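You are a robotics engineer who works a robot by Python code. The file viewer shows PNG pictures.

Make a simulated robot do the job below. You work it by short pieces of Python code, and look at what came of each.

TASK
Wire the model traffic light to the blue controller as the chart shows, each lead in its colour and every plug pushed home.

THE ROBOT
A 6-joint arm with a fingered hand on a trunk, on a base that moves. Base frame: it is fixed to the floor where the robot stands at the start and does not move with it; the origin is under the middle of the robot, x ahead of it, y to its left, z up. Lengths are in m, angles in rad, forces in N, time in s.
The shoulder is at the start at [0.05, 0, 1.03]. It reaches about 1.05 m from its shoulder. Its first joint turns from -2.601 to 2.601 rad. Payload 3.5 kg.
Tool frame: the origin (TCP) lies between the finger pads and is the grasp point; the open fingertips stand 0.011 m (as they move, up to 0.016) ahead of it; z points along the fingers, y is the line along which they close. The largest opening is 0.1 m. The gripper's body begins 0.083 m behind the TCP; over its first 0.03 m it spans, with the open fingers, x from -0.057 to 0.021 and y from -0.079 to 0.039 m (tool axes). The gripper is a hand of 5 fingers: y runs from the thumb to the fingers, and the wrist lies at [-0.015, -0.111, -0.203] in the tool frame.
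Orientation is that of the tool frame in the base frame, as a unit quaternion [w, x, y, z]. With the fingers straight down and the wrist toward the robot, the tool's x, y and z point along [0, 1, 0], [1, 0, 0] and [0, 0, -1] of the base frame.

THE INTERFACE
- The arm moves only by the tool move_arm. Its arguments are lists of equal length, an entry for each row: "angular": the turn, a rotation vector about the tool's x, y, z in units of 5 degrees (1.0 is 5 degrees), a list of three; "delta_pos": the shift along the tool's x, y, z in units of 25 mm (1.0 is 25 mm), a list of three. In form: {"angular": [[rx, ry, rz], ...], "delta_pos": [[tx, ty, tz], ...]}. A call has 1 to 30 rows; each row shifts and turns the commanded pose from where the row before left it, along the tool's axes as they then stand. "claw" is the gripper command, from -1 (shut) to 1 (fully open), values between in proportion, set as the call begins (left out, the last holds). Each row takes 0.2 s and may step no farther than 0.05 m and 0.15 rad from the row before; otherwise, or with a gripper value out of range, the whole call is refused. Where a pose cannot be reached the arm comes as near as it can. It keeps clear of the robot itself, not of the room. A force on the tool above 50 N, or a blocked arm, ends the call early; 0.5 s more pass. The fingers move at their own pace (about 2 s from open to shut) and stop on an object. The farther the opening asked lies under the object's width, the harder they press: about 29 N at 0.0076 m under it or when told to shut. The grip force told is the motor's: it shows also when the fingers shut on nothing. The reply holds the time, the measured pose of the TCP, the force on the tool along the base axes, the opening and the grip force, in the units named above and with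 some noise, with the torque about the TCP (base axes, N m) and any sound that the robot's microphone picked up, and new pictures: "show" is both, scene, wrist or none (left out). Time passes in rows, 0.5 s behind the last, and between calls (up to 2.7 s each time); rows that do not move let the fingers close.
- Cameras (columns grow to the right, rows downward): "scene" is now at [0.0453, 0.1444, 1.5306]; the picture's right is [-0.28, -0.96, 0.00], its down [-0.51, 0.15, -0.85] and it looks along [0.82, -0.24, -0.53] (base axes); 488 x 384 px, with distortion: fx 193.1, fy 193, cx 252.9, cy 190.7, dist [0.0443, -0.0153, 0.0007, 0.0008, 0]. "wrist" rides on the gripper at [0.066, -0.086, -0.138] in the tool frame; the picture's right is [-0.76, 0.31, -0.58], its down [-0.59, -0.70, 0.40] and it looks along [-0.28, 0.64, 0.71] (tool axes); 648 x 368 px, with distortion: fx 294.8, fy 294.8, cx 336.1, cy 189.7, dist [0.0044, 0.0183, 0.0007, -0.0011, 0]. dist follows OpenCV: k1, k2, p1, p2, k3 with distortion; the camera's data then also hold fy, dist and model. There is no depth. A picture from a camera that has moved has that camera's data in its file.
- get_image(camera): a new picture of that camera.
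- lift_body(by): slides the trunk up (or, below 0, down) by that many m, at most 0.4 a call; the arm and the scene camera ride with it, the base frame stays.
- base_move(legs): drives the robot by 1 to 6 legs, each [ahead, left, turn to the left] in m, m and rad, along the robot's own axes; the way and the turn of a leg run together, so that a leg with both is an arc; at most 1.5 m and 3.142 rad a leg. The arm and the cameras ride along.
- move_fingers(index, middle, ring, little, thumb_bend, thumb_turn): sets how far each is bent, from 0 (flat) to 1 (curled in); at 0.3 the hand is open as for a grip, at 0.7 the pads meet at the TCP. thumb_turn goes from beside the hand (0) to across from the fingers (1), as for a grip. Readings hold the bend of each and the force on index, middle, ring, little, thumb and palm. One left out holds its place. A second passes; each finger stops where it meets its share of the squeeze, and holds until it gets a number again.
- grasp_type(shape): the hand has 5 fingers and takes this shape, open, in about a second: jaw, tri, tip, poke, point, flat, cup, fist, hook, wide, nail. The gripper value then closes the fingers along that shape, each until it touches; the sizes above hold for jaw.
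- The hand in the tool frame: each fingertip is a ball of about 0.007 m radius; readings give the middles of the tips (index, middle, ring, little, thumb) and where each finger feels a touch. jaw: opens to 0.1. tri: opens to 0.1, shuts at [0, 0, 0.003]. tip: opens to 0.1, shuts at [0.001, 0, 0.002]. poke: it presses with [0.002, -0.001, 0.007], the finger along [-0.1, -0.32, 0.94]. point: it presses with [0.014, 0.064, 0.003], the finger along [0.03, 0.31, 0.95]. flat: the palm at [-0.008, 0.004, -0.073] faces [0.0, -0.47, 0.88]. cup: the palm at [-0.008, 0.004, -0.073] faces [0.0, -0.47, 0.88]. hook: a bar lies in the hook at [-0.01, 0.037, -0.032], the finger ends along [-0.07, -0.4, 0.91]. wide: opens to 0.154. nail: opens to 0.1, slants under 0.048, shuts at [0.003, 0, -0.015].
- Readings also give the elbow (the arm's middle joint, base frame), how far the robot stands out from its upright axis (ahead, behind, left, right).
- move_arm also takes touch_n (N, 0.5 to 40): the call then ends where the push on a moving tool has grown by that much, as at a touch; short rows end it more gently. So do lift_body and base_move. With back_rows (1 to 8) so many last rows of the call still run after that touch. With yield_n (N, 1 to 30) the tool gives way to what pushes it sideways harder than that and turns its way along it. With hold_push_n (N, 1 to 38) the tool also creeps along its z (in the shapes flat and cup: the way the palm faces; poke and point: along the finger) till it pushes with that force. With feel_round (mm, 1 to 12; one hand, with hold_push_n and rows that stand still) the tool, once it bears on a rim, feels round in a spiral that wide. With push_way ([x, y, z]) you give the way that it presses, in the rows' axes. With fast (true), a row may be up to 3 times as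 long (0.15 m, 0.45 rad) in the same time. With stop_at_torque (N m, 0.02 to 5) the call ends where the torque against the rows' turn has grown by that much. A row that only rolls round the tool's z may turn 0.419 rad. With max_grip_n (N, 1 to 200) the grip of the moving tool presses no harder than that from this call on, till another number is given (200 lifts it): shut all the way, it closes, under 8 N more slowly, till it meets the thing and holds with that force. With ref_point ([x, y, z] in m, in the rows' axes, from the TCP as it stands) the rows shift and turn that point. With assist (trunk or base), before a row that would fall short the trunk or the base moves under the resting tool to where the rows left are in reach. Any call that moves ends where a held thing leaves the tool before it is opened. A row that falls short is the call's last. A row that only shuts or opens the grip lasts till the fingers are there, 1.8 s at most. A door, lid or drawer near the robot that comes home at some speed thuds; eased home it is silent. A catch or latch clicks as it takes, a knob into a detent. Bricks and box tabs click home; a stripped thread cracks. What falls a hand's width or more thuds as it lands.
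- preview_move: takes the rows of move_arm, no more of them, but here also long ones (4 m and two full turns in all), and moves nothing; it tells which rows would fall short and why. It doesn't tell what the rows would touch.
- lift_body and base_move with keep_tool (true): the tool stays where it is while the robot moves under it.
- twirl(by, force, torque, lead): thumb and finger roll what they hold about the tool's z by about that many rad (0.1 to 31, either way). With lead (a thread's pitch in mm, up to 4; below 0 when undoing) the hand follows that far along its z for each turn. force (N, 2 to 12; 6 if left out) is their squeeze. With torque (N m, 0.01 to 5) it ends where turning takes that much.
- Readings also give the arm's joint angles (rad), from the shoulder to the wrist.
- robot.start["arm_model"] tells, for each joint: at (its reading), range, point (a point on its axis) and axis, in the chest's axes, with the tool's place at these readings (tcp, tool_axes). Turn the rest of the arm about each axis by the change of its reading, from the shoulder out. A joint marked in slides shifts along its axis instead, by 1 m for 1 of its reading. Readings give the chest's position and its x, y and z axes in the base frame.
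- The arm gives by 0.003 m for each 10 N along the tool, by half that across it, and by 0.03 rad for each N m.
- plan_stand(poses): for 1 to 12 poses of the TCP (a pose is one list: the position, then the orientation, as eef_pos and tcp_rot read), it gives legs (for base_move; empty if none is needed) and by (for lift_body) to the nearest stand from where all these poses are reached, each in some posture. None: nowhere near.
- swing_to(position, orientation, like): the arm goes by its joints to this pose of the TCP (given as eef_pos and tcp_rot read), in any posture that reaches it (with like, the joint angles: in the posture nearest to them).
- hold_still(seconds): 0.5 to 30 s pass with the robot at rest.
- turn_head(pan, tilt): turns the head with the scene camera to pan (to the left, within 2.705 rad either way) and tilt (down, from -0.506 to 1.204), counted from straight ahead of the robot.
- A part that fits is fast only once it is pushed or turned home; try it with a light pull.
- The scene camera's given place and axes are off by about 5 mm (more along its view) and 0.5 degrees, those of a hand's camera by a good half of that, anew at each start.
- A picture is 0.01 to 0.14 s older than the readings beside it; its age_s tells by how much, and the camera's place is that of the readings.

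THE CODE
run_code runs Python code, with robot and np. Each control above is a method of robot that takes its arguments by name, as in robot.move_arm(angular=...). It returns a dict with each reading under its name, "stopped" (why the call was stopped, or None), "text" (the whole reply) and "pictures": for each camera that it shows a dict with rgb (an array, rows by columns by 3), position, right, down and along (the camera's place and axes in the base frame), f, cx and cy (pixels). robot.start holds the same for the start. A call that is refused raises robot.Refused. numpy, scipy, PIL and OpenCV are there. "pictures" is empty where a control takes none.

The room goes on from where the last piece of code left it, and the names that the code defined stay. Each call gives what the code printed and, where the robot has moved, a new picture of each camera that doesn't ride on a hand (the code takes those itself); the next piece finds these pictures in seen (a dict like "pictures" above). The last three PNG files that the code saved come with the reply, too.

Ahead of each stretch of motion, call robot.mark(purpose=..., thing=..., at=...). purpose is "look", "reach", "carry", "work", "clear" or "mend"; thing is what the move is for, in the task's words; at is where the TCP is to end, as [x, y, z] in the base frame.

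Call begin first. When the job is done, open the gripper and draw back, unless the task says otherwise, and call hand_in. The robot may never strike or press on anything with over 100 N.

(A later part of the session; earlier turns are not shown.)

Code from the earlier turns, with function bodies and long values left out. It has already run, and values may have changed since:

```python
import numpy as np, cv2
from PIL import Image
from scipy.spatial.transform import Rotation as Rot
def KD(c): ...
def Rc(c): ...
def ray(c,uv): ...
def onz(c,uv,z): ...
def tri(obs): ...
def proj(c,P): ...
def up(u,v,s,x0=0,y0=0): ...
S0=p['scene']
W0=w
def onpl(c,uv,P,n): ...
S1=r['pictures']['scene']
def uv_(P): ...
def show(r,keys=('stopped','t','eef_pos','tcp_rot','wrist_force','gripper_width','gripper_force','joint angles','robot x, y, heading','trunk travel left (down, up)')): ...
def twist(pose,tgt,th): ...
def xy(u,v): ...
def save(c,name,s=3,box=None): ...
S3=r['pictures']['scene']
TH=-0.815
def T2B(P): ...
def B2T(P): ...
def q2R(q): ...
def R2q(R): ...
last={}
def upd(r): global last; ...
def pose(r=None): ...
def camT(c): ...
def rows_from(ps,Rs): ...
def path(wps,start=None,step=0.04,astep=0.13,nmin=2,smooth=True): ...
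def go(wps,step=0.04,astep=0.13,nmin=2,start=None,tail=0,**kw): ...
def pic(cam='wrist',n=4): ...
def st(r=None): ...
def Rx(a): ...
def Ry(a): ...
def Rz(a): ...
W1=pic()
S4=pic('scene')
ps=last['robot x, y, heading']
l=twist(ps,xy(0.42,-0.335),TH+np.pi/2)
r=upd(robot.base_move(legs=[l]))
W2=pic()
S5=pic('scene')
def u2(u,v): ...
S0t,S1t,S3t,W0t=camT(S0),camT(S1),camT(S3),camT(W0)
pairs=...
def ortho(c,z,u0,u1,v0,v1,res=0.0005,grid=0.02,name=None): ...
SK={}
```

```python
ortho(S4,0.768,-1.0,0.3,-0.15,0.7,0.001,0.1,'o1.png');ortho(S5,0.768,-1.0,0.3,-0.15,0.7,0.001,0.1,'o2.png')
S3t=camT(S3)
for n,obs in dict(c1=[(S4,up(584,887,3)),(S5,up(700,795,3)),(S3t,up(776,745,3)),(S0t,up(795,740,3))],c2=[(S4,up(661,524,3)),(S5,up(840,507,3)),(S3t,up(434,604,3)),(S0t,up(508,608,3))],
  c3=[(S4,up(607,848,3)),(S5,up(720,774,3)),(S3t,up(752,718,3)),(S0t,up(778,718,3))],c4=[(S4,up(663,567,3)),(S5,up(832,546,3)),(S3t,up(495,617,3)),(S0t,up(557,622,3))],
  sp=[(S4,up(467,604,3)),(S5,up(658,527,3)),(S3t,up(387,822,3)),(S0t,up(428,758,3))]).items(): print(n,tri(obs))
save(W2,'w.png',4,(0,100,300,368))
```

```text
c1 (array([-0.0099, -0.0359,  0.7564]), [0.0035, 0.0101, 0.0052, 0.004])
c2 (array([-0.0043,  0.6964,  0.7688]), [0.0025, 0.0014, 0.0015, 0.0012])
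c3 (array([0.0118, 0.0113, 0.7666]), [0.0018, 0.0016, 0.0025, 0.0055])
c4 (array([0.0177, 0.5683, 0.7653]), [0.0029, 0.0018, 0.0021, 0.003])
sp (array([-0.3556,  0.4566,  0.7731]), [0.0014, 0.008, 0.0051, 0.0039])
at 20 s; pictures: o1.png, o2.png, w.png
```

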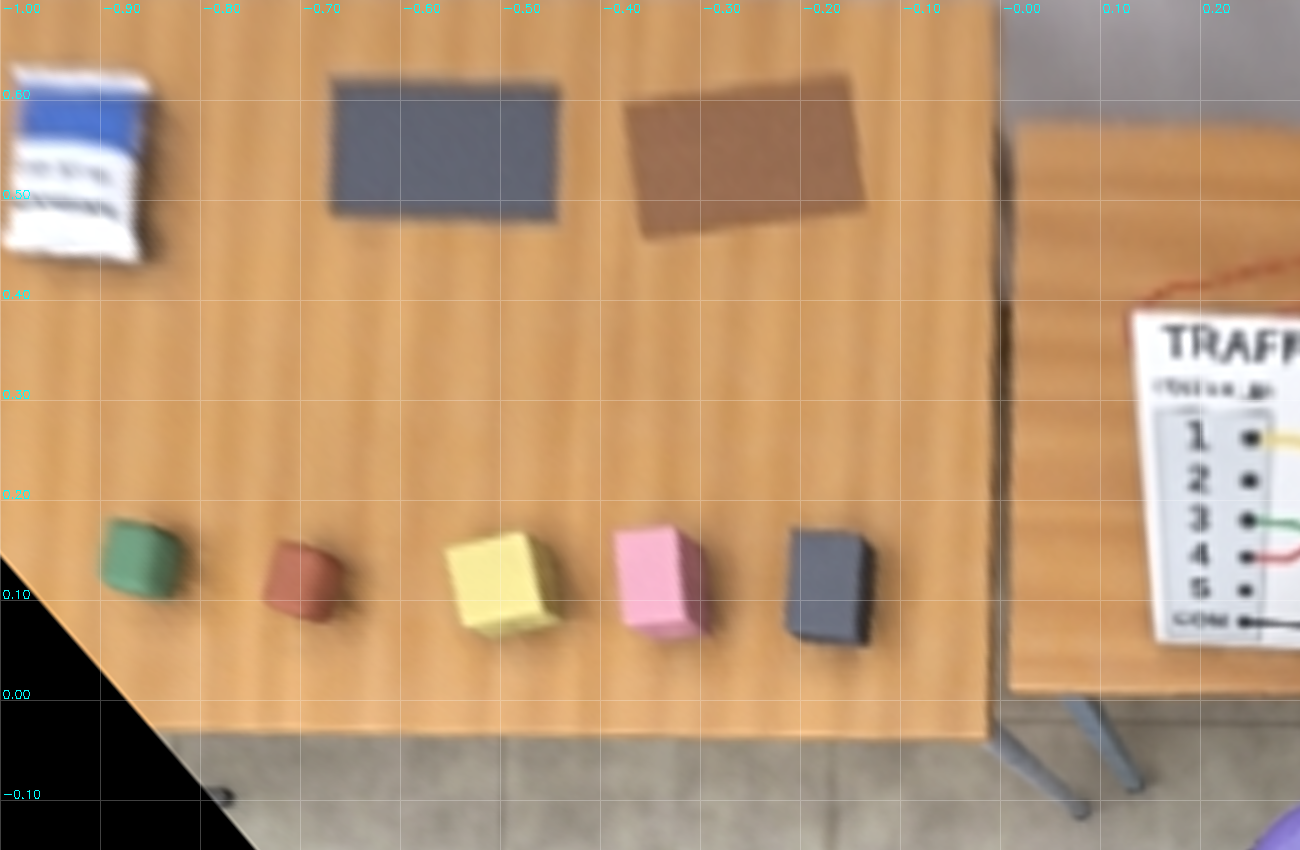

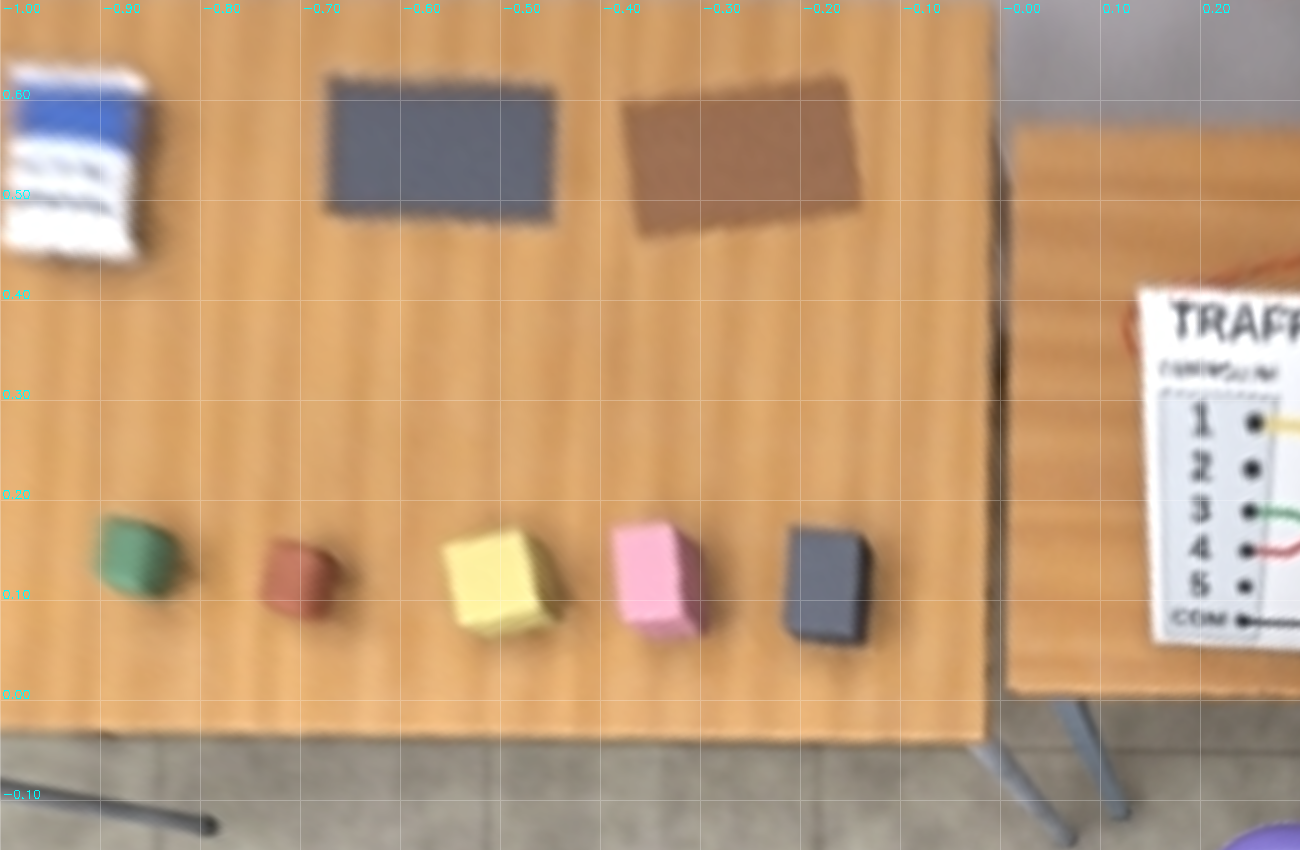

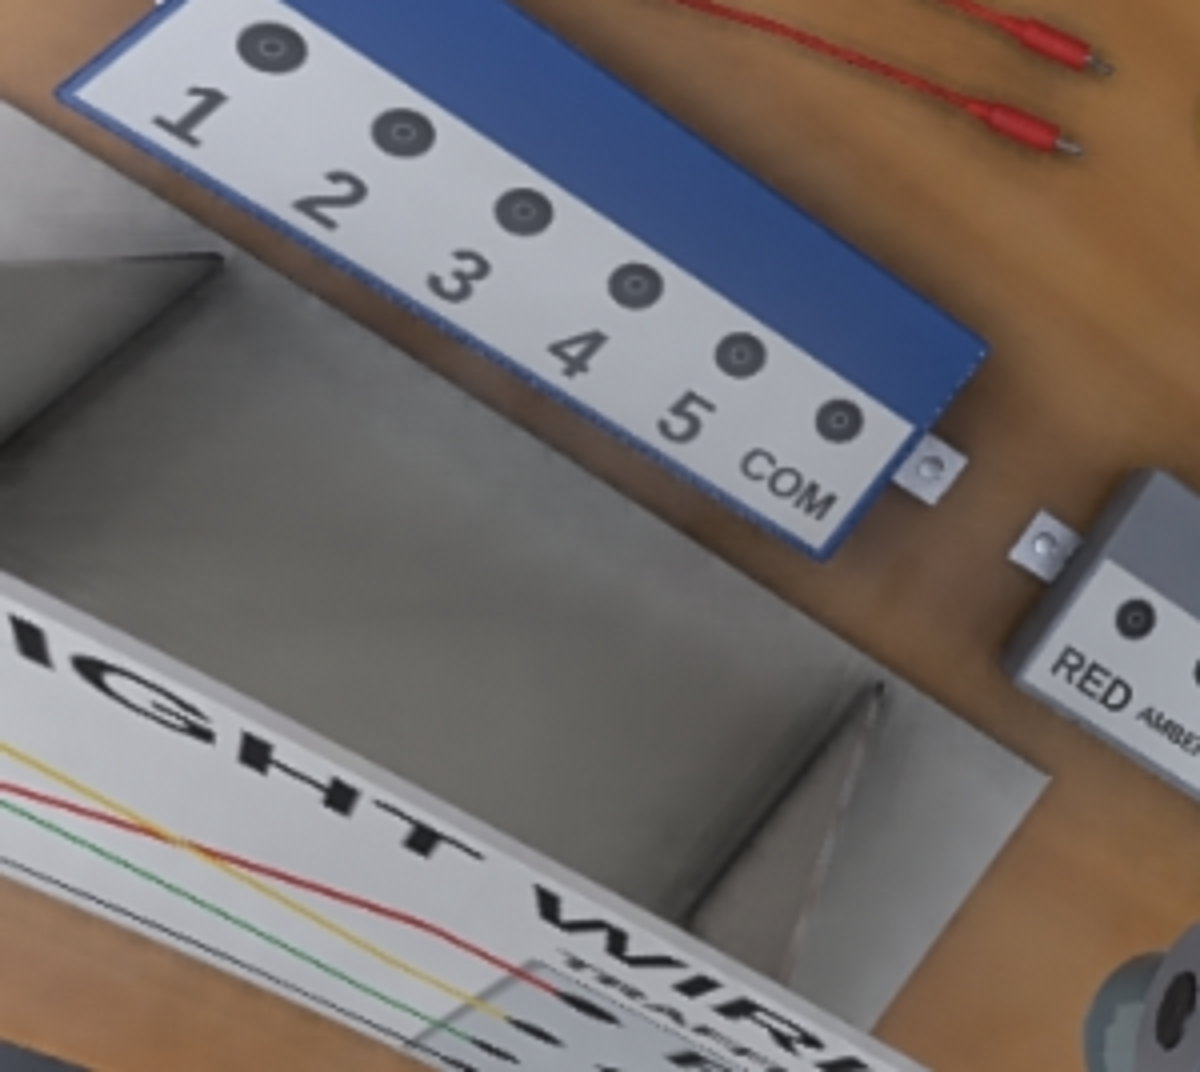

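```python
RD=np.array([[-1,0,0],[0,1,0],[0,0,-1.]])
TRc=np.array([0.5815,0.1823,1.0345]);TLc=np.array([0.1635,0.2013,1.0332])
print((proj(W2,[TLc*.45+TRc*.55,TLc*.3+TRc*.7,TLc*.2+TRc*.8])-[0,100])*4)
dch=Rz(-2.6)@np.array([0,-np.sin(np.radians(30)),-np.cos(np.radians(30))])
Gc=(TRc+TLc)/2+np.array([0,.002,0])+0.032*dch
Rg=Rz(-2.6)@RD@Rx(33)
def prev(wps,start=None):
    ps,Rs=path(wps,start,0.1,0.3);a,d=rows_from(ps,Rs)
    r=robot.preview_move(angular=a,delta_pos=d);print(r['text']);return r
prev([(Gc-0.07*dch,Rg),(Gc,Rg)])
robot.mark(purpose='reach',thing='the chart, which blocks the sockets',at=T2B(Gc).tolist())
r=go([(Gc-0.07*dch,Rg)],claw=0.0);st()
W3=pic();save(W3,'w.png',2)
print(Gc,proj(W3,[(TRc+TLc)/2,TLc*.75+TRc*.25,TLc])*2,last['fingertips'])
```

```text
[[ 274.2223  723.09  ]
 [ 638.4851  916.2428]
 [ 844.505  1029.079 ]]
every row is in reach
fingertips at the last pose, as now bent (base frame): [[1.154, -0.203, 0.976], [1.165, -0.216, 0.972], [1.178, -0.228, 0.975], [1.194, -0.233, 0.994], [1.085, -0.271, 1.035]]
stop None t 21.8 p [0.373  0.2125 1.0662] F [ 0.4  0.4 -0.7] w 0.0494 gf 0.0 ff [0.0, 0.0, 0.1, 0.0, 0.0, 0.0] q [-0.058, 1.74, 0.0, 0.045, -0.007, -1.672, 0.103]
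[0.3718 0.1778 1.0061] [[ 603.3399  524.5894]
 [ 319.3761  338.3896]
 [-133.4999   54.3219]] [[0.006, 0.0319, 0.0045], [-0.0104, 0.0324, 0.0047], [-0.0271, 0.033, 0.0014], [-0.0432, 0.0343, -0.013], [0.0005, -0.0322, 0.0035]]
at 22 s; pictures: scene, w.png
```

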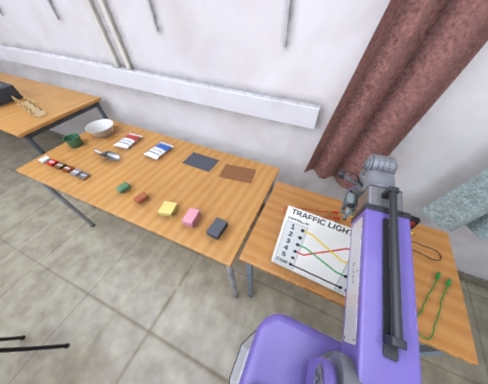

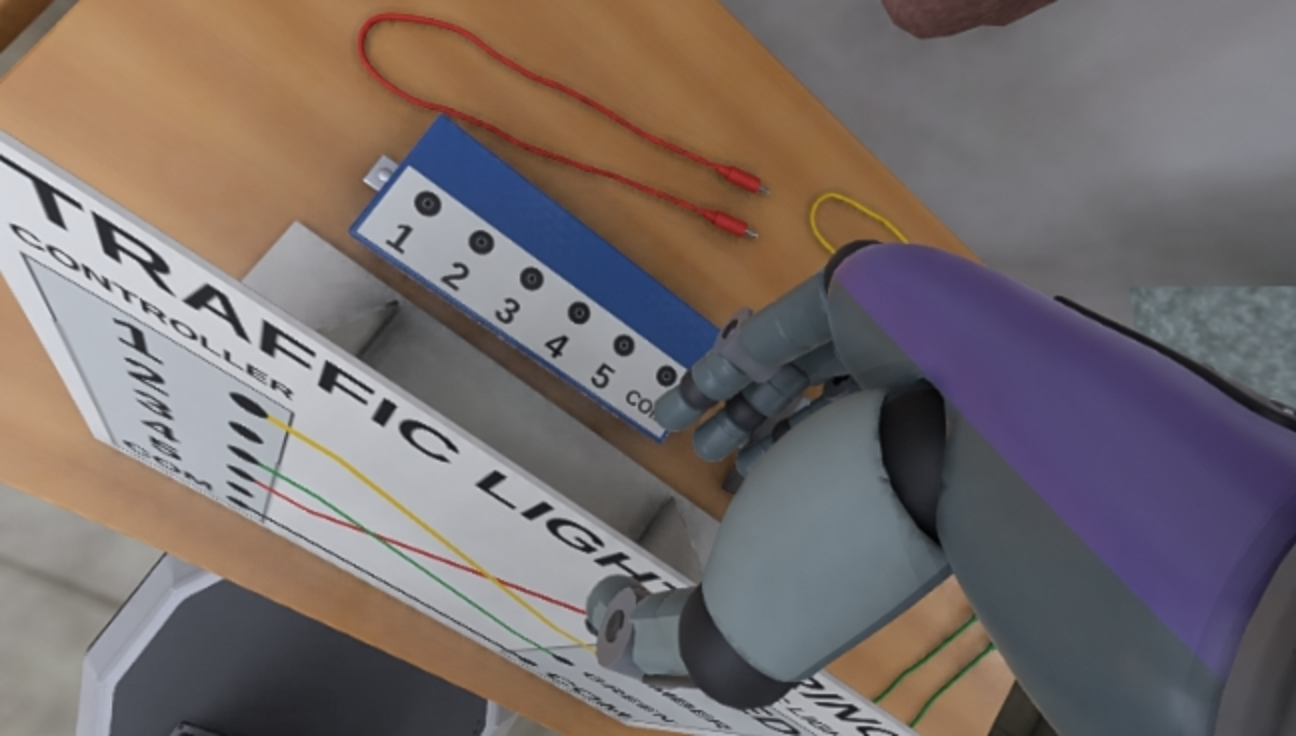

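```python
r=go([(Gc,Rg)],step=0.02,claw=-0.5,touch_n=5);st()
if not r['stopped']:
    r=upd(robot.move_arm(angular=[[0,0,0]]*3,delta_pos=[[0,0,0]]*3,claw=-1,max_grip_n=18));st()
    W4=pic();p1,R1=pose()
    robot.mark(purpose='carry',thing='the chart, aside from the sockets',at=T2B(p1+[0,0,.005]).tolist())
    r=go([(p1+[0,-0.001,0.005],R1)],nmin=3,tail=3,touch_n=7);st();print(r['text'])
    W5=pic();save(W4,'w.png',2);save(W5,'w2.png',2)
```

```text
stop None t 25.0 p [0.3703 0.1769 1.0074] F [-0.1 -0.  -0.5] w 0.0229 gf 0.1 ff [0.1, 0.0, 0.1, 0.1, 0.0, 0.1] q [-0.065, 1.632, 0.0, 0.005, -0.007, -1.562, 0.11]
stop None t 27.4 p [0.3702 0.1769 1.0069] F [0.1 0.6 0.4] w 0.0 gf 18.3 ff [7.4, 6.7, 1.4, 0.1, 14.8, 0.0] q [-0.065, 1.63, 0.0, 0.003, -0.005, -1.56, 0.108]
stop None t 28.7 p [0.3707 0.1775 1.0119] F [-0.3 -0.1 -2.2] w 0.0 gf 17.9 ff [6.8, 7.3, 1.5, 0.2, 14.6, 0.0] q [-0.066, 1.641, 0.0, 0.003, -0.005, -1.571, 0.108]
t: 28.7
eef_pos: [1.1234, -0.238, 1.0119]
tcp_rot: [-0.12, 0.4, 0.871, -0.257]
wrist_force: [-0.3, 0.1, -2.2]
mean force: [-0.12, -0.04, -2.36]
ft_torque: [0.03, -0.02, 0.09]
gripper_width: 0.0
gripper_force: 17.9
shape: jaw
bend: [0.7, 0.7, 0.71, 0.72, 0.7, 1.0]
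finger forces: [6.8, 7.3, 1.5, 0.2, 14.6, 0.0]
fingertips: [[0.0056, 0.0066, 0.0015], [-0.0088, 0.0059, 0.0054], [-0.0269, 0.0054, -0.0002], [-0.0426, 0.0037, -0.0115], [0.0018, -0.0058, 0.0021]]
touch: [[0.0061, 0.0015, 0.0024], [-0.009, 0.0014, 0.0042], [-0.0268, -0.0001, 0.0], -, [0.0004, -0.0014, 0.0008]]
joint angles: [-0.066, 1.641, 0.0, 0.003, -0.005, -1.571, 0.108]
elbow: [1.0746, -0.3088, 1.2352]
joints allow a turn about the tool's z of: [1.222, -1.047]
trunk travel left (down, up): [-0.704, 0.006]
robot x, y, heading: [0.7811, -0.6243, 0.754]
stands out: [0.596, 0.333, 0.31, 0.31]
chest position: [0.7808, -0.6257, 1.2089]
chest axes: [[0.7283, 0.6853, -0.0007], [-0.6853, 0.7283, -0.0008], [-0.0001, 0.001, 1.0]]
head pan, tilt: [0.401, 0.848]
at 29 s; pictures: scene, w.png, w2.png
```

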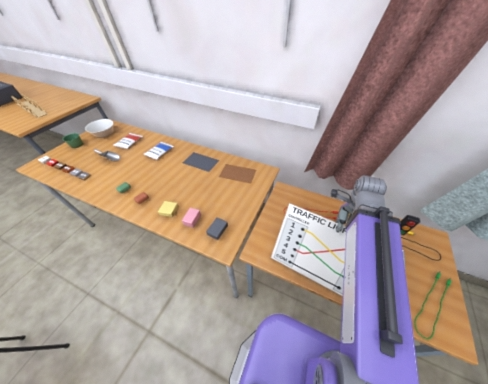

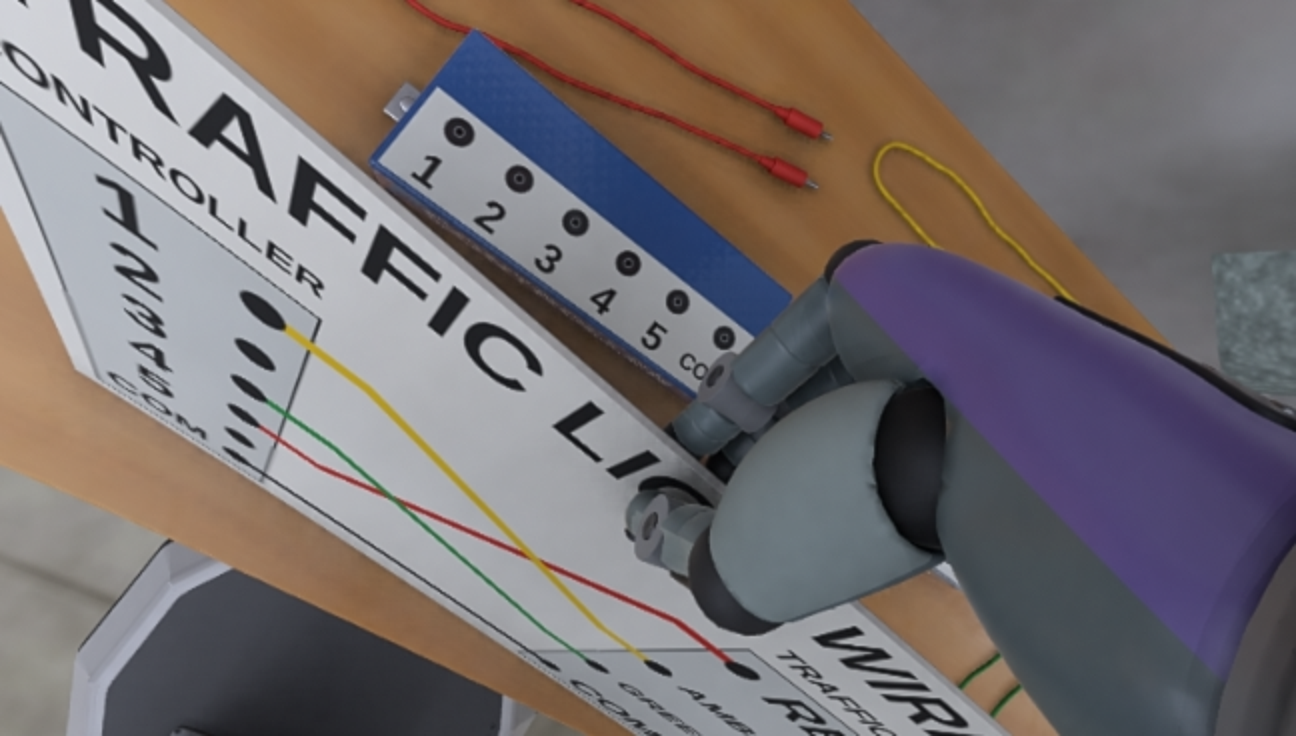

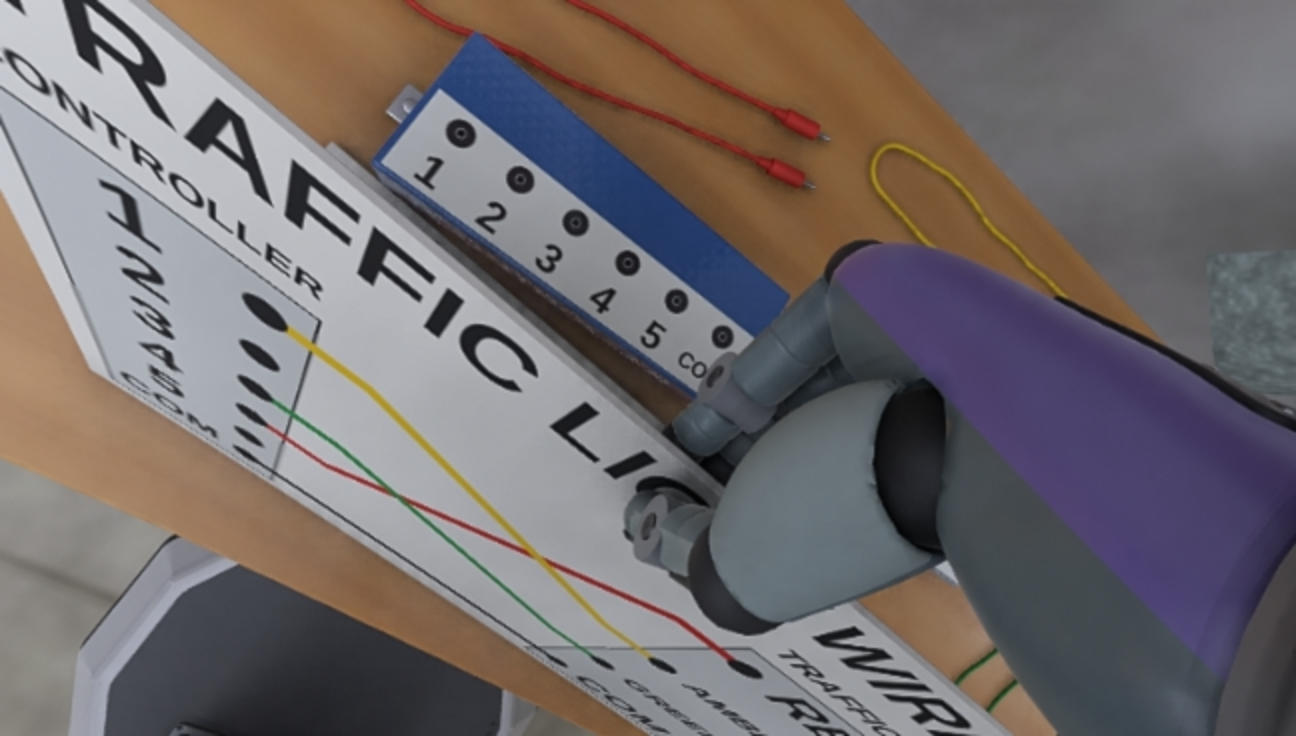

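```python
CH0=dict(G=p1.copy(),R=R1.copy())
def base(): 
    x,y,h=last['robot x, y, heading'];return np.r_[B2T([x,y,0])[:2],np.degrees(h-TH)]
robot.mark(purpose='carry',thing='the chart, aside from the sockets',at=T2B([-0.25,0.35,1.01]).tolist())
l=twist(last['robot x, y, heading'],xy(0.10,-0.39),TH+np.pi/2);print(l)
r=upd(robot.base_move(legs=[l],keep_tool=True));st();print(base(),r['text'][:300])
W6=pic();save(W6,'w.png',2)
```

```text
[-0.053734754559462784, 0.31696488618923085, 0.0017963267948966077]
stop None t 35.7 p [0.3705 0.1776 1.0118] F [ 0.4 -0.6 -2.4] w 0.0 gf 18.2 ff [6.3, 8.2, 1.4, 0.1, 14.8, 0.0] q [0.492, 1.627, 0.0, 0.127, 0.033, -1.564, -0.449]
[ 0.1022 -0.3934 90.1263] t: 35.7
eef_pos: [1.1233, -0.2378, 1.0118]
tcp_rot: [-0.119, 0.399, 0.872, -0.258]
wrist_force: [-0.2, -0.7, -2.4]
ft_torque: [0.05, 0.02, 0.04]
gripper_width: 0.0
gripper_force: 18.2
shape: jaw
bend: [0.7, 0.71, 0.71, 0.72, 0.7, 1.0]
finger forces: [6.3, 8.2, 1.4, 0.1, 14.8, 0.0]
fingertips: [[0.00
at 36 s; pictures: scene, w.png
```

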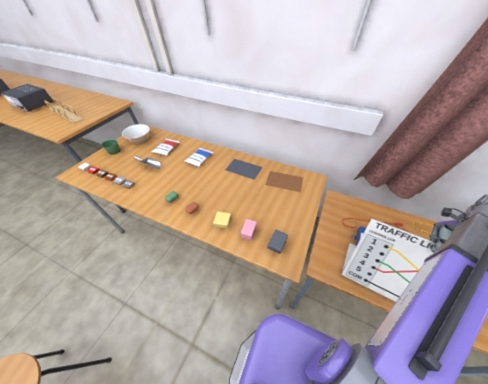

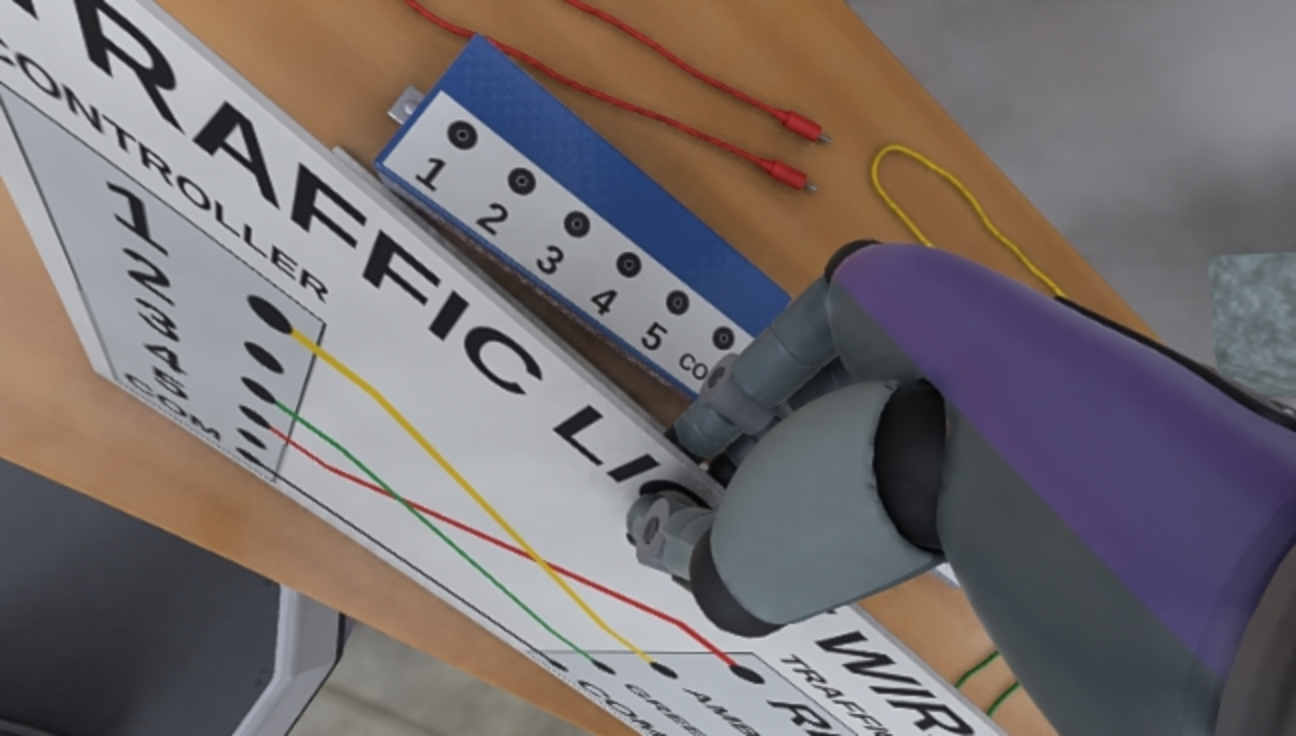

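```python
p1,R1=pose()
ax=Rz(-2.6)@np.array([1,0,0.])
def piv(p,R,c,deg):
    Q=Rot.from_rotvec(ax*np.radians(deg)).as_matrix();return c+Q@(p-c),Q@R
c=np.array([0.365,0.055,0.77])
wp=[piv(p1,R1,c,a) for a in(5,10,15)]
wp.append((wp[-1][0]+[0,0.0,0.07],wp[-1][1]))
print(wp[-1]);prev(wp)
r=go(wp,step=0.014,astep=0.04,max_grip_n=26,tail=3);st();print(r['text'][:200])
W7=pic();save(W7,'w.png',2);S6=pic('scene');save(S6,'s.png',6,(270,150,488,340))
```

```text
(array([0.3674, 0.1109, 1.1053]), array([[-0.9991,  0.0409, -0.0145],
       [ 0.0434,  0.9501, -0.3088],
       [ 0.0012, -0.3091, -0.951 ]]))
every row is in reach
fingertips at the last pose, as now bent (base frame): [[1.073, -0.274, 1.101], [1.083, -0.289, 1.1], [1.093, -0.299, 1.103], [1.105, -0.31, 1.115], [1.067, -0.288, 1.105]]
stop None t 39.0 p [0.3678 0.1097 1.1062] F [-0.2 -0.5 -2.5] w 0.0 gf 25.7 ff [12.2, 11.1, 0.8, 0.0, 23.5, 0.0] q [0.606, 1.815, 0.0, 0.031, 0.182, -1.538, -0.545]
t: 39.0
eef_pos: [1.0721, -0.2824, 1.1062]
tcp_rot: [-0.069, 0.41, 0.899, -0.14]
wrist_force: [-0.5, -0.2, -2.5]
mean force: [-0.2, -0.04, -2.18]
ft_torque: [0.0, -0.02, -0.01]
gripper_width: 0.0
grip
at 39 s; pictures: scene, w.png, s.png
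```

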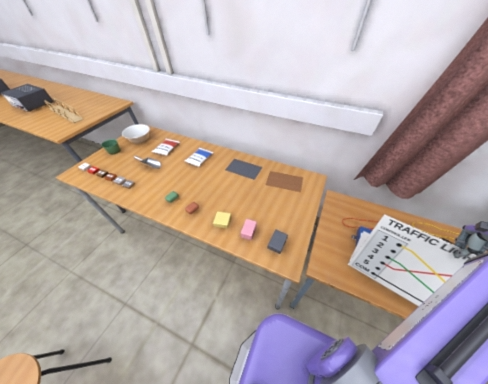

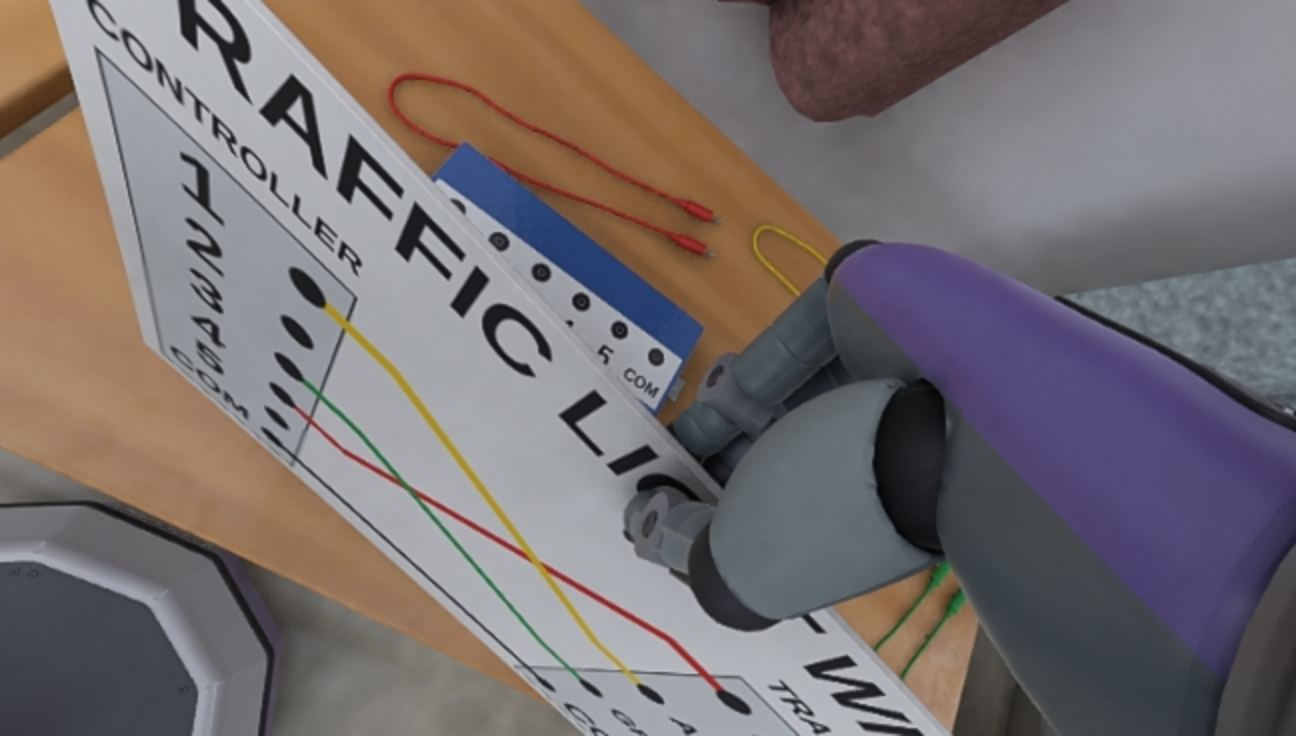

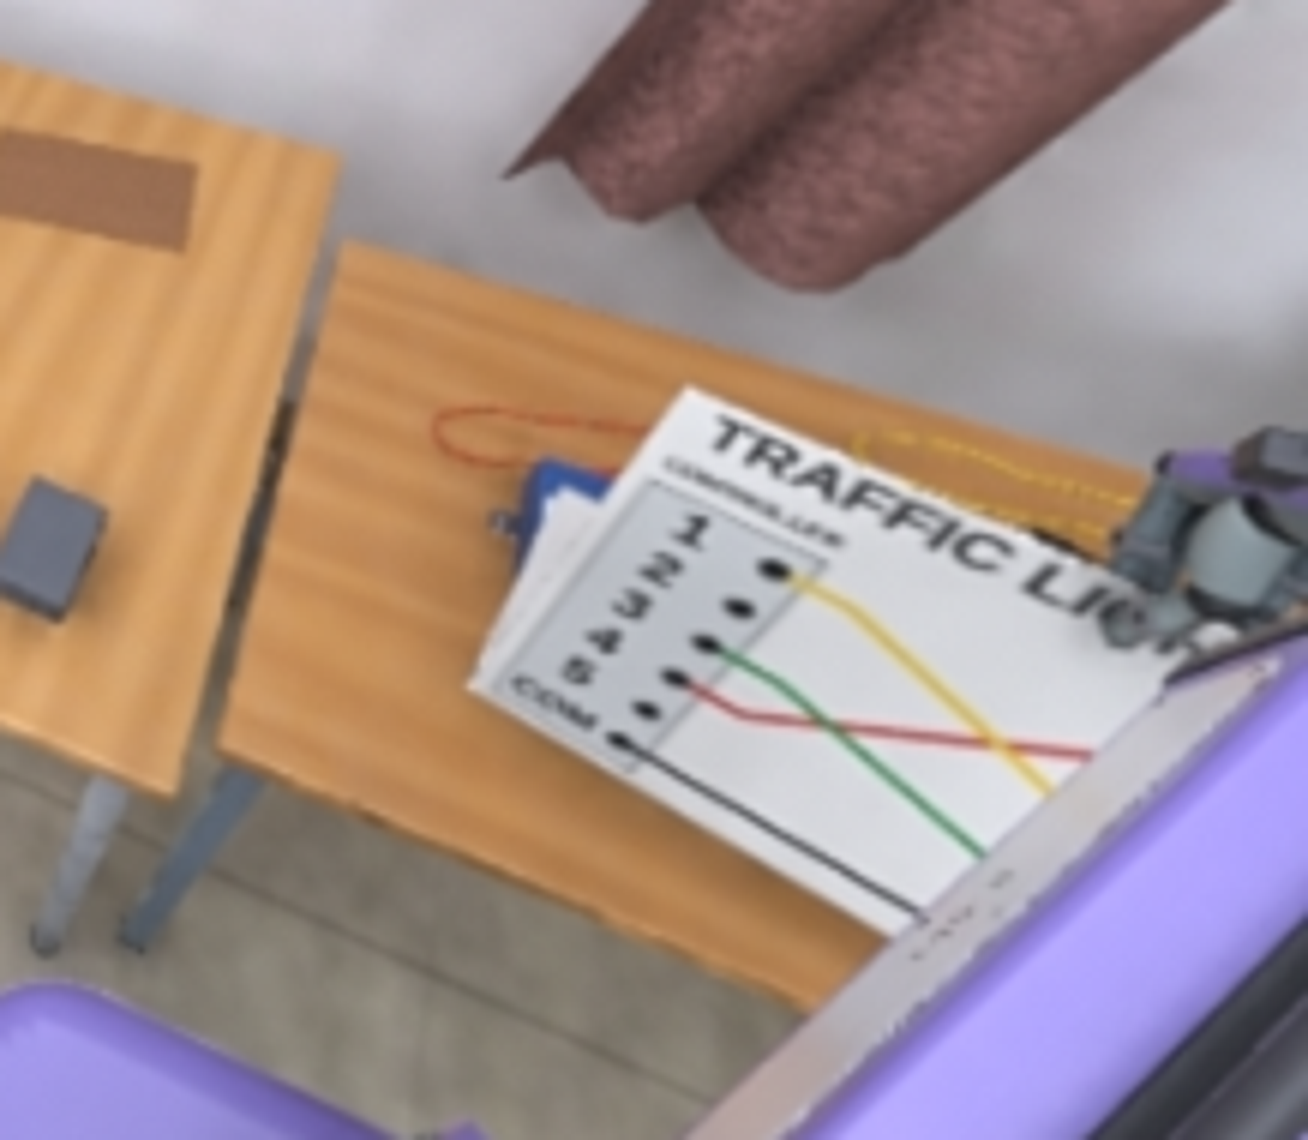

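```python
f4=[(262,309),(255,354),(249,389),(244,417),(241,437),(238,457),(741,668),(657,667),(596,665),(76,369),(320,320)]
nch=np.cross(ax,-dch);nch/=np.linalg.norm(nch)
CF=np.array([onpl(W4,u2(*q),(TRc+TLc)/2,nch) for q in f4]);print(CF[-2])
BLc=CF[-2];BRc=BLc+(TRc-TLc);FLc=BLc+Rz(-2.6)@[0,.172,0];FRc=BRc+Rz(-2.6)@[0,.172,0]
CORN=np.array([TLc,TRc,BLc,BRc,FLc,FRc])
from scipy.optimize import least_squares
def chartpose(c,px,idx=None,G=None):
    X=CF if idx is None else CF[idx]
    px=np.array([u2(*q) for q in px]);p,R=c['pose'];G0=CH0['G']
    Q0=R@CH0['R'].T
    def f(x):
        Q=Rot.from_rotvec(x[:3]).as_matrix()@Q0
        return np.r_[(proj(c,(X-G0)@Q.T+p+x[3:])-px).ravel(),x[3:]*100]
    s=least_squares(f,np.zeros(6));Q=Rot.from_rotvec(s.x[:3]).as_matrix()@Q0
    print('rms',np.sqrt(np.mean(s.fun**2)),'rot',np.degrees(Rot.from_matrix(Q).as_rotvec()),'slip',s.x[3:]);print((CORN-G0)@Q.T+p+s.x[3:]);return Q,s.x[3:]
f7=[(307,287),(297,331),(290,366),(283,396),(278,420),(274,440),(732,702),(650,693),(590,686),(146,345),(356,298)]
Q7,s7=chartpose(W7,f7)
```

```text
[0.1678 0.0793 0.823 ]
rms 0.5624386716689332 rot [14.8576 -4.3082 -6.2744] slip [-0.0023 -0.0009 -0.0036]
[[0.1607 0.15   1.1219]
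 [0.573  0.0823 1.1433]
 [0.1715 0.0851 0.8879]
 [0.5838 0.0174 0.9093]
 [0.1961 0.2493 0.933 ]
 [0.6085 0.1815 0.9544]]
at 39 s; pictures: none, as the robot has not moved
```

```python
print(onz(W3,u2(95,435),.771),onz(W4,u2(76,369),.771),onz(W0t,u2(547,259),.771),onz(W1,u2(208,659),.771),onz(W3,u2(297,221),.771),onz(W1,u2(307,408),.771))
BLc=onz(W4,u2(76,369),.771)
nch=np.cross(ax,TLc-BLc);nch/=np.linalg.norm(nch)
CF=np.array([onpl(W4,u2(*q),BLc,nch) for q in f4]);print(CF)
BRc=BLc+(TRc-TLc);FLc=BLc+Rz(-2.6)@[0,.172,0];FRc=BRc+Rz(-2.6)@[0,.172,0]
CORN=np.array([TLc,TRc,BLc,BRc,FLc,FRc])
Q7,s7=chartpose(W7,f7)
print(tri([(W7,u2(146,345)),(S6,up(468,686,6,270,150))]),tri([(W7,u2(307,287)),(S6,up(775,569,6,270,150))]))
```

```text
[0.1546 0.0512 0.771 ] [0.1473 0.0636 0.771 ] [0.1503 0.047  0.771 ] [0.5718 0.0292 0.771 ] [0.1657 0.2262 0.771 ] [0.5812 0.2051 0.771 ]
[[0.2472 0.1594 0.961 ]
 [0.2445 0.1409 0.9257]
 [0.2413 0.1214 0.8885]
 [0.238  0.1009 0.8494]
 [0.2353 0.0827 0.8146]
 [0.232  0.0601 0.7715]
 [0.4892 0.1243 0.9154]
 [0.4938 0.0836 0.8386]
 [0.4964 0.0414 0.759 ]
 [0.1473 0.0636 0.771 ]
 [0.2644 0.1667 0.9763]]
rms 0.592324003071838 rot [15.1284 -3.9856 -6.3091] slip [-0.0024 -0.0009 -0.0039]
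[[0.1607 0.1499 1.1229]
 [0.5731 0.0821 1.1417]
 [0.1527 0.0869 0.8331]
 [0.5652 0.0192 0.852 ]
 [0.1775 0.2509 0.8789]
 [0.59   0.1831 0.8978]]
(array([0.152 , 0.0897, 0.8384]), [0.0048, 0.0048]) (array([0.2436, 0.1207, 1.0456]), [0.0028, 0.0028])
at 39 s; pictures: none, as the robot has not moved
```

```python
p1,R1=pose();R2=Rz(9)@R1
wp=[([0.26,0.165,1.12],Rz(2)@R1),([0.10,0.225,1.12],Rz(5)@R1),([-0.1,0.27,1.115],R2),([-0.22,0.283,1.10],R2),([-0.25,0.285,1.075],R2),([-0.252,0.285,1.06],R2)]
prev(wp)
r=go(wp,step=0.028,tail=2);st()
W8=pic();save(W8,'w.png',2);S7=pic('scene');save(S7,'s.png',6,(200,120,400,300))
```

```text
every row is in reach
fingertips at the last pose, as now bent (base frame): [[0.773, 0.297, 1.05], [0.784, 0.283, 1.049], [0.796, 0.273, 1.055], [0.81, 0.266, 1.066], [0.769, 0.284, 1.054]]
stop None t 45.4 p [-0.2525  0.284   1.053 ] F [-0.3 -1.2 -3.5] w 0.0 gf 25.8 ff [12.4, 10.0, 1.1, 0.0, 22.8, 0.1] q [-0.513, 1.679, 0.0, 0.195, -0.127, -1.374, 0.403]
at 45 s; pictures: scene, w.png, s.png
```

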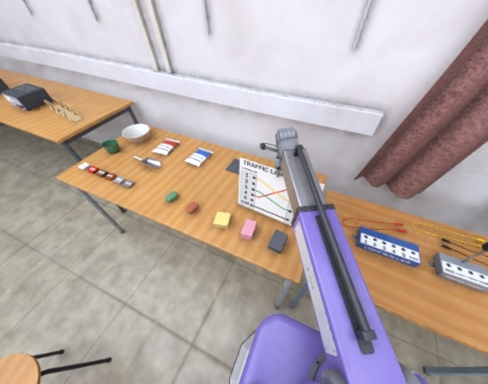

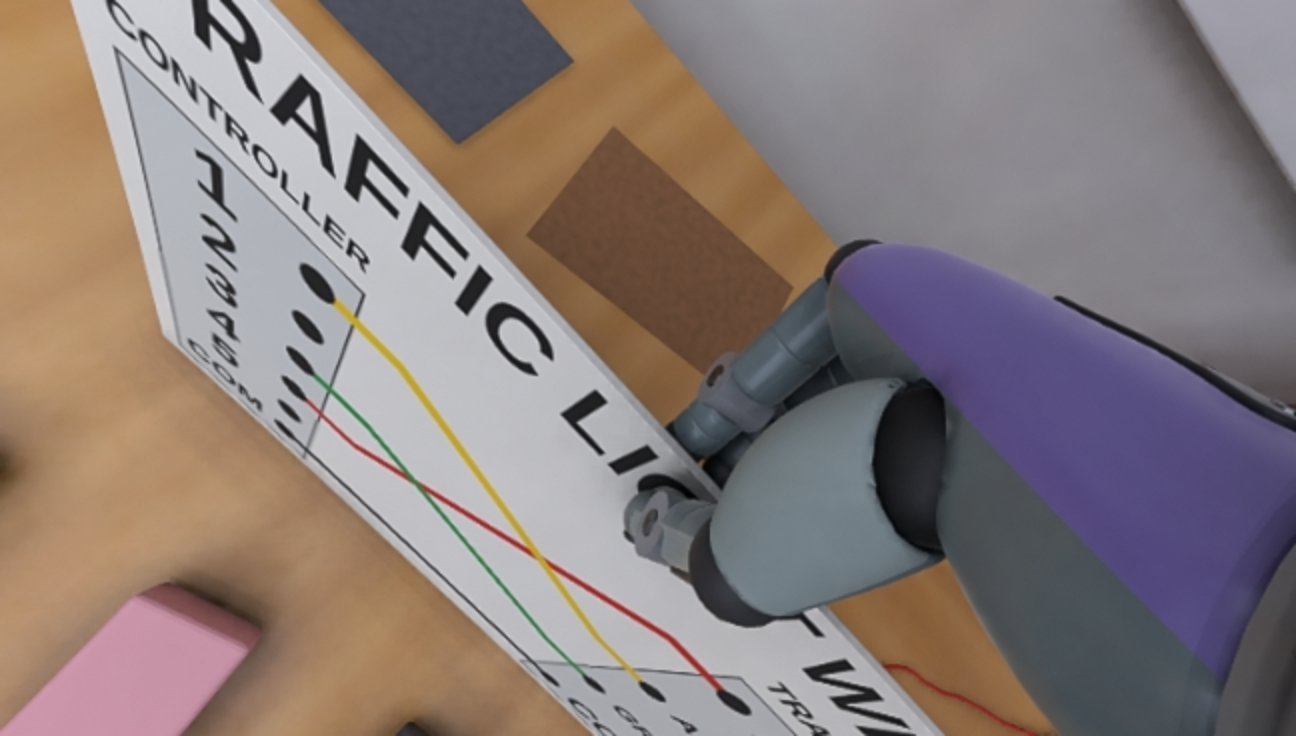

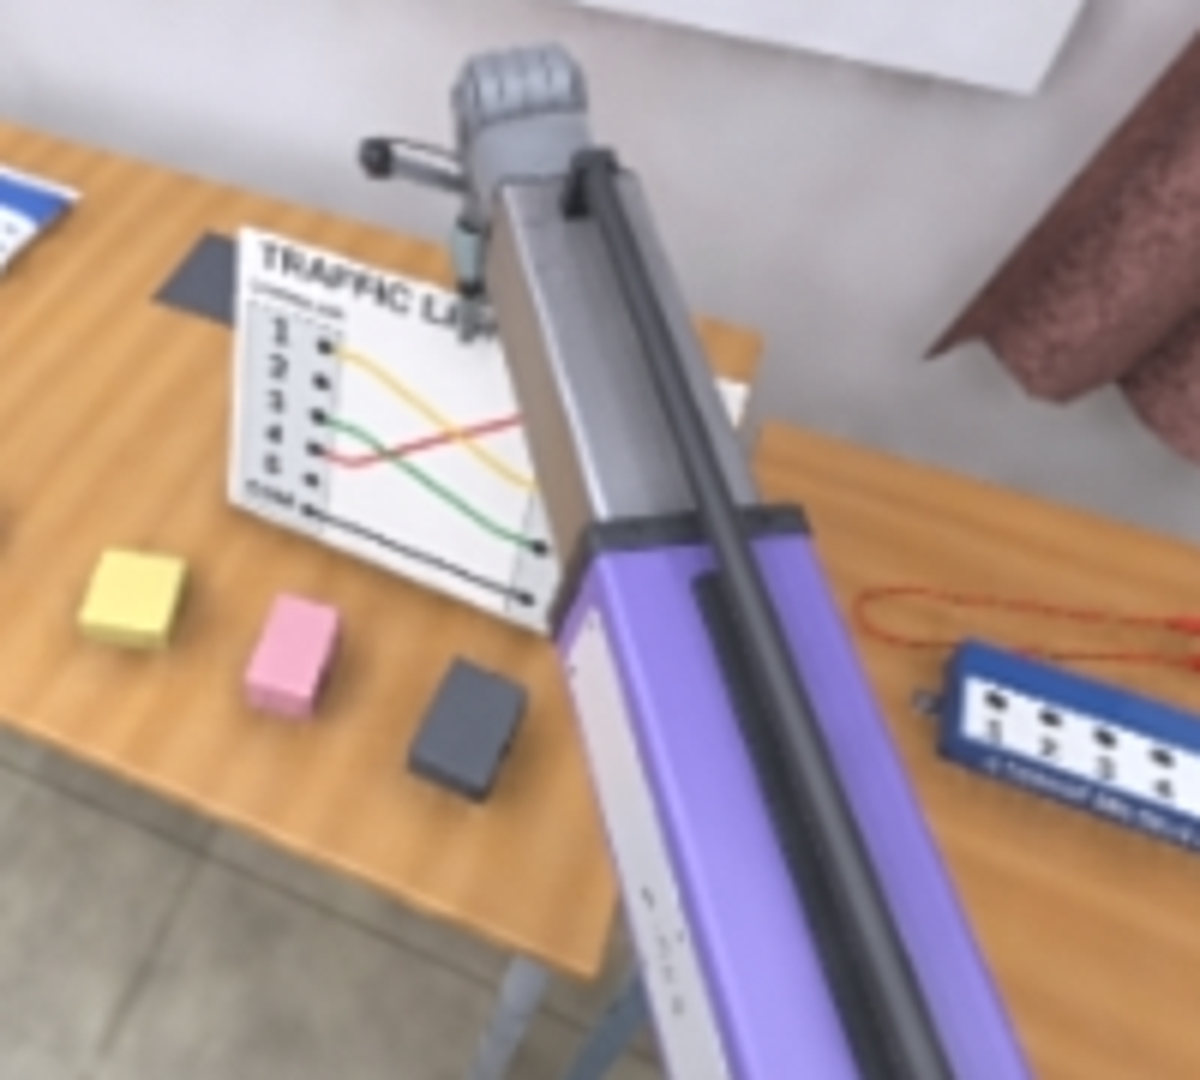

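```python
f8=[(317,282),(307,326),(300,362),(294,391),(289,415),(284,435),(733,701),(652,691),(593,683),(163,333),(364,294)]
Q8,s8=chartpose(W8,f8)
print(tri([(W8,u2(163,333)),(S7,up(229,500,6,200,120))]))
print(tri([(W8,u2(527,235)),(S4,up(467,604,3)),(S5,up(658,527,3))]))
```

```text
rms 0.6934304442608208 rot [16.3879 -3.7191  1.9085] slip [-0.0004 -0.0001 -0.0035]
[[-0.4616  0.295   1.0674]
 [-0.0439  0.2863  1.092 ]
 [-0.4564  0.2368  0.7766]
 [-0.0388  0.2281  0.8012]
 [-0.4558  0.4017  0.8254]
 [-0.0382  0.393   0.85  ]]
(array([-0.4527,  0.2383,  0.7911]), [0.0004, 0.0004])
(array([-0.3574,  0.4559,  0.7753]), [0.0082, 0.0038, 0.007])
at 45 s; pictures: none, as the robot has not moved
```

```python
p1,R1=pose();ax=np.array([1,0,0.])
Ra=Ry(3.0)@R1;pa=p1+[0,0,-0.022];c=np.array([-0.25,0.233,0.768])
wp=[(pa,Ra)]+[piv(pa,Ra,c,-a) for a in(5.5,11,16.4)]
print(wp[-1][0])
r=go(wp,step=0.008,astep=0.03,touch_n=5,tail=3);st();print(r['text'][:200])
W9=pic();save(W9,'w.png',2)
```

```text
[-0.2525  0.3562  1.0059]
stop stopped in row 5: the force on the tool changed by as much as was asked; the commanded pose now lies on the row's line, as far along as the tool got t 47.3 p [-0.252   0.288   1.0345] F [-1.2  2.4  3.5] w 0.0 gf 25.8 ff [12.5, 10.6, 1.1, 0.1, 23.8, 0.0] q [-0.494, 1.649, 0.0, 0.194, -0.073, -1.325, 0.393]
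t: 47.3
eef_pos: [0.7768, 0.2909, 1.0345]
tcp_rot: [-0.079, 0.334, 0.929, -0.139]
wrist_force: [0.9, 2.5, 3.5]
ft_torque: [0.0, -0.03, 0.01]
gripper_width: 0.0
gripper_force: 25.8
shape: jaw
bend: [0.
at 47 s; pictures: scene, w.png
```

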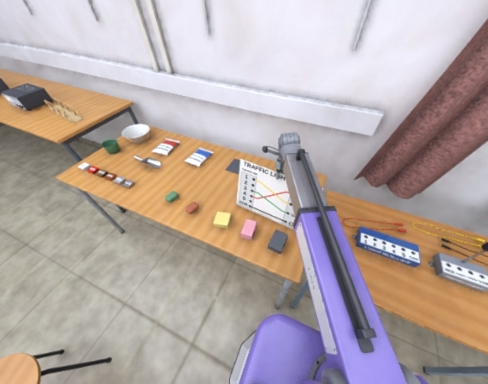

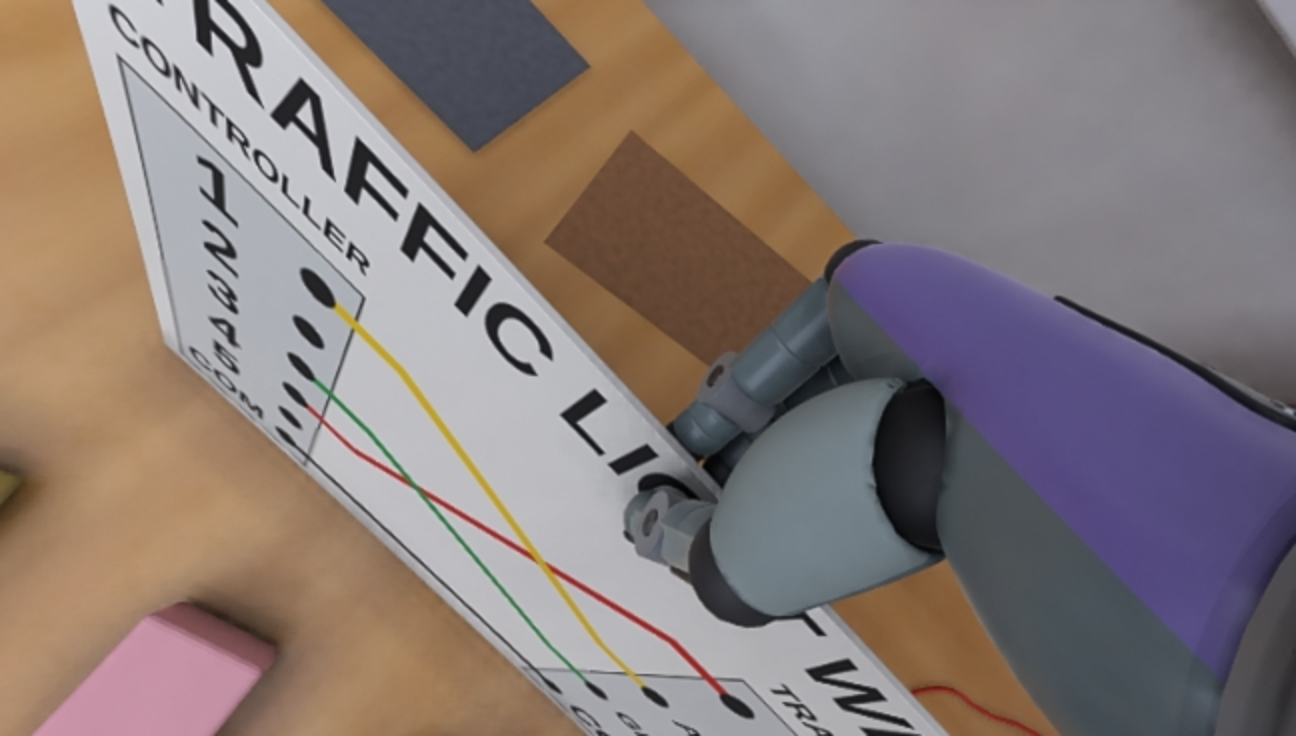

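```python
p1,R1=pose();pa=p1+[0,0,0.002];c=np.array([-0.25,0.233,0.772])
wp=[piv(pa,R1,c,-a) for a in(1,5.5,10.5,15.5)]
print(wp[-1][0])
r=go(wp,step=0.008,astep=0.03,touch_n=5,tail=3);st();print(r['text'][:200])
W9=pic();save(W9,'w.png',2)
```

```text
[-0.252   0.3567  1.0122]
stop None t 51.0 p [-0.2523  0.3557  1.0088] F [ 0.3 -1.  -2.8] w 0.0 gf 25.7 ff [9.3, 12.3, 1.0, 0.1, 22.0, 0.0] q [-0.415, 1.609, 0.0, 0.309, 0.065, -1.529, 0.319]
t: 51.0
eef_pos: [0.8258, 0.3376, 1.0088]
tcp_rot: [-0.141, 0.323, 0.899, -0.259]
wrist_force: [-0.5, -0.9, -2.8]
mean force: [0.22, 0.29, -1.96]
ft_torque: [0.09, -0.02, 0.01]
gripper_width: 0.0
grip
at 51 s; pictures: scene, w.png
```

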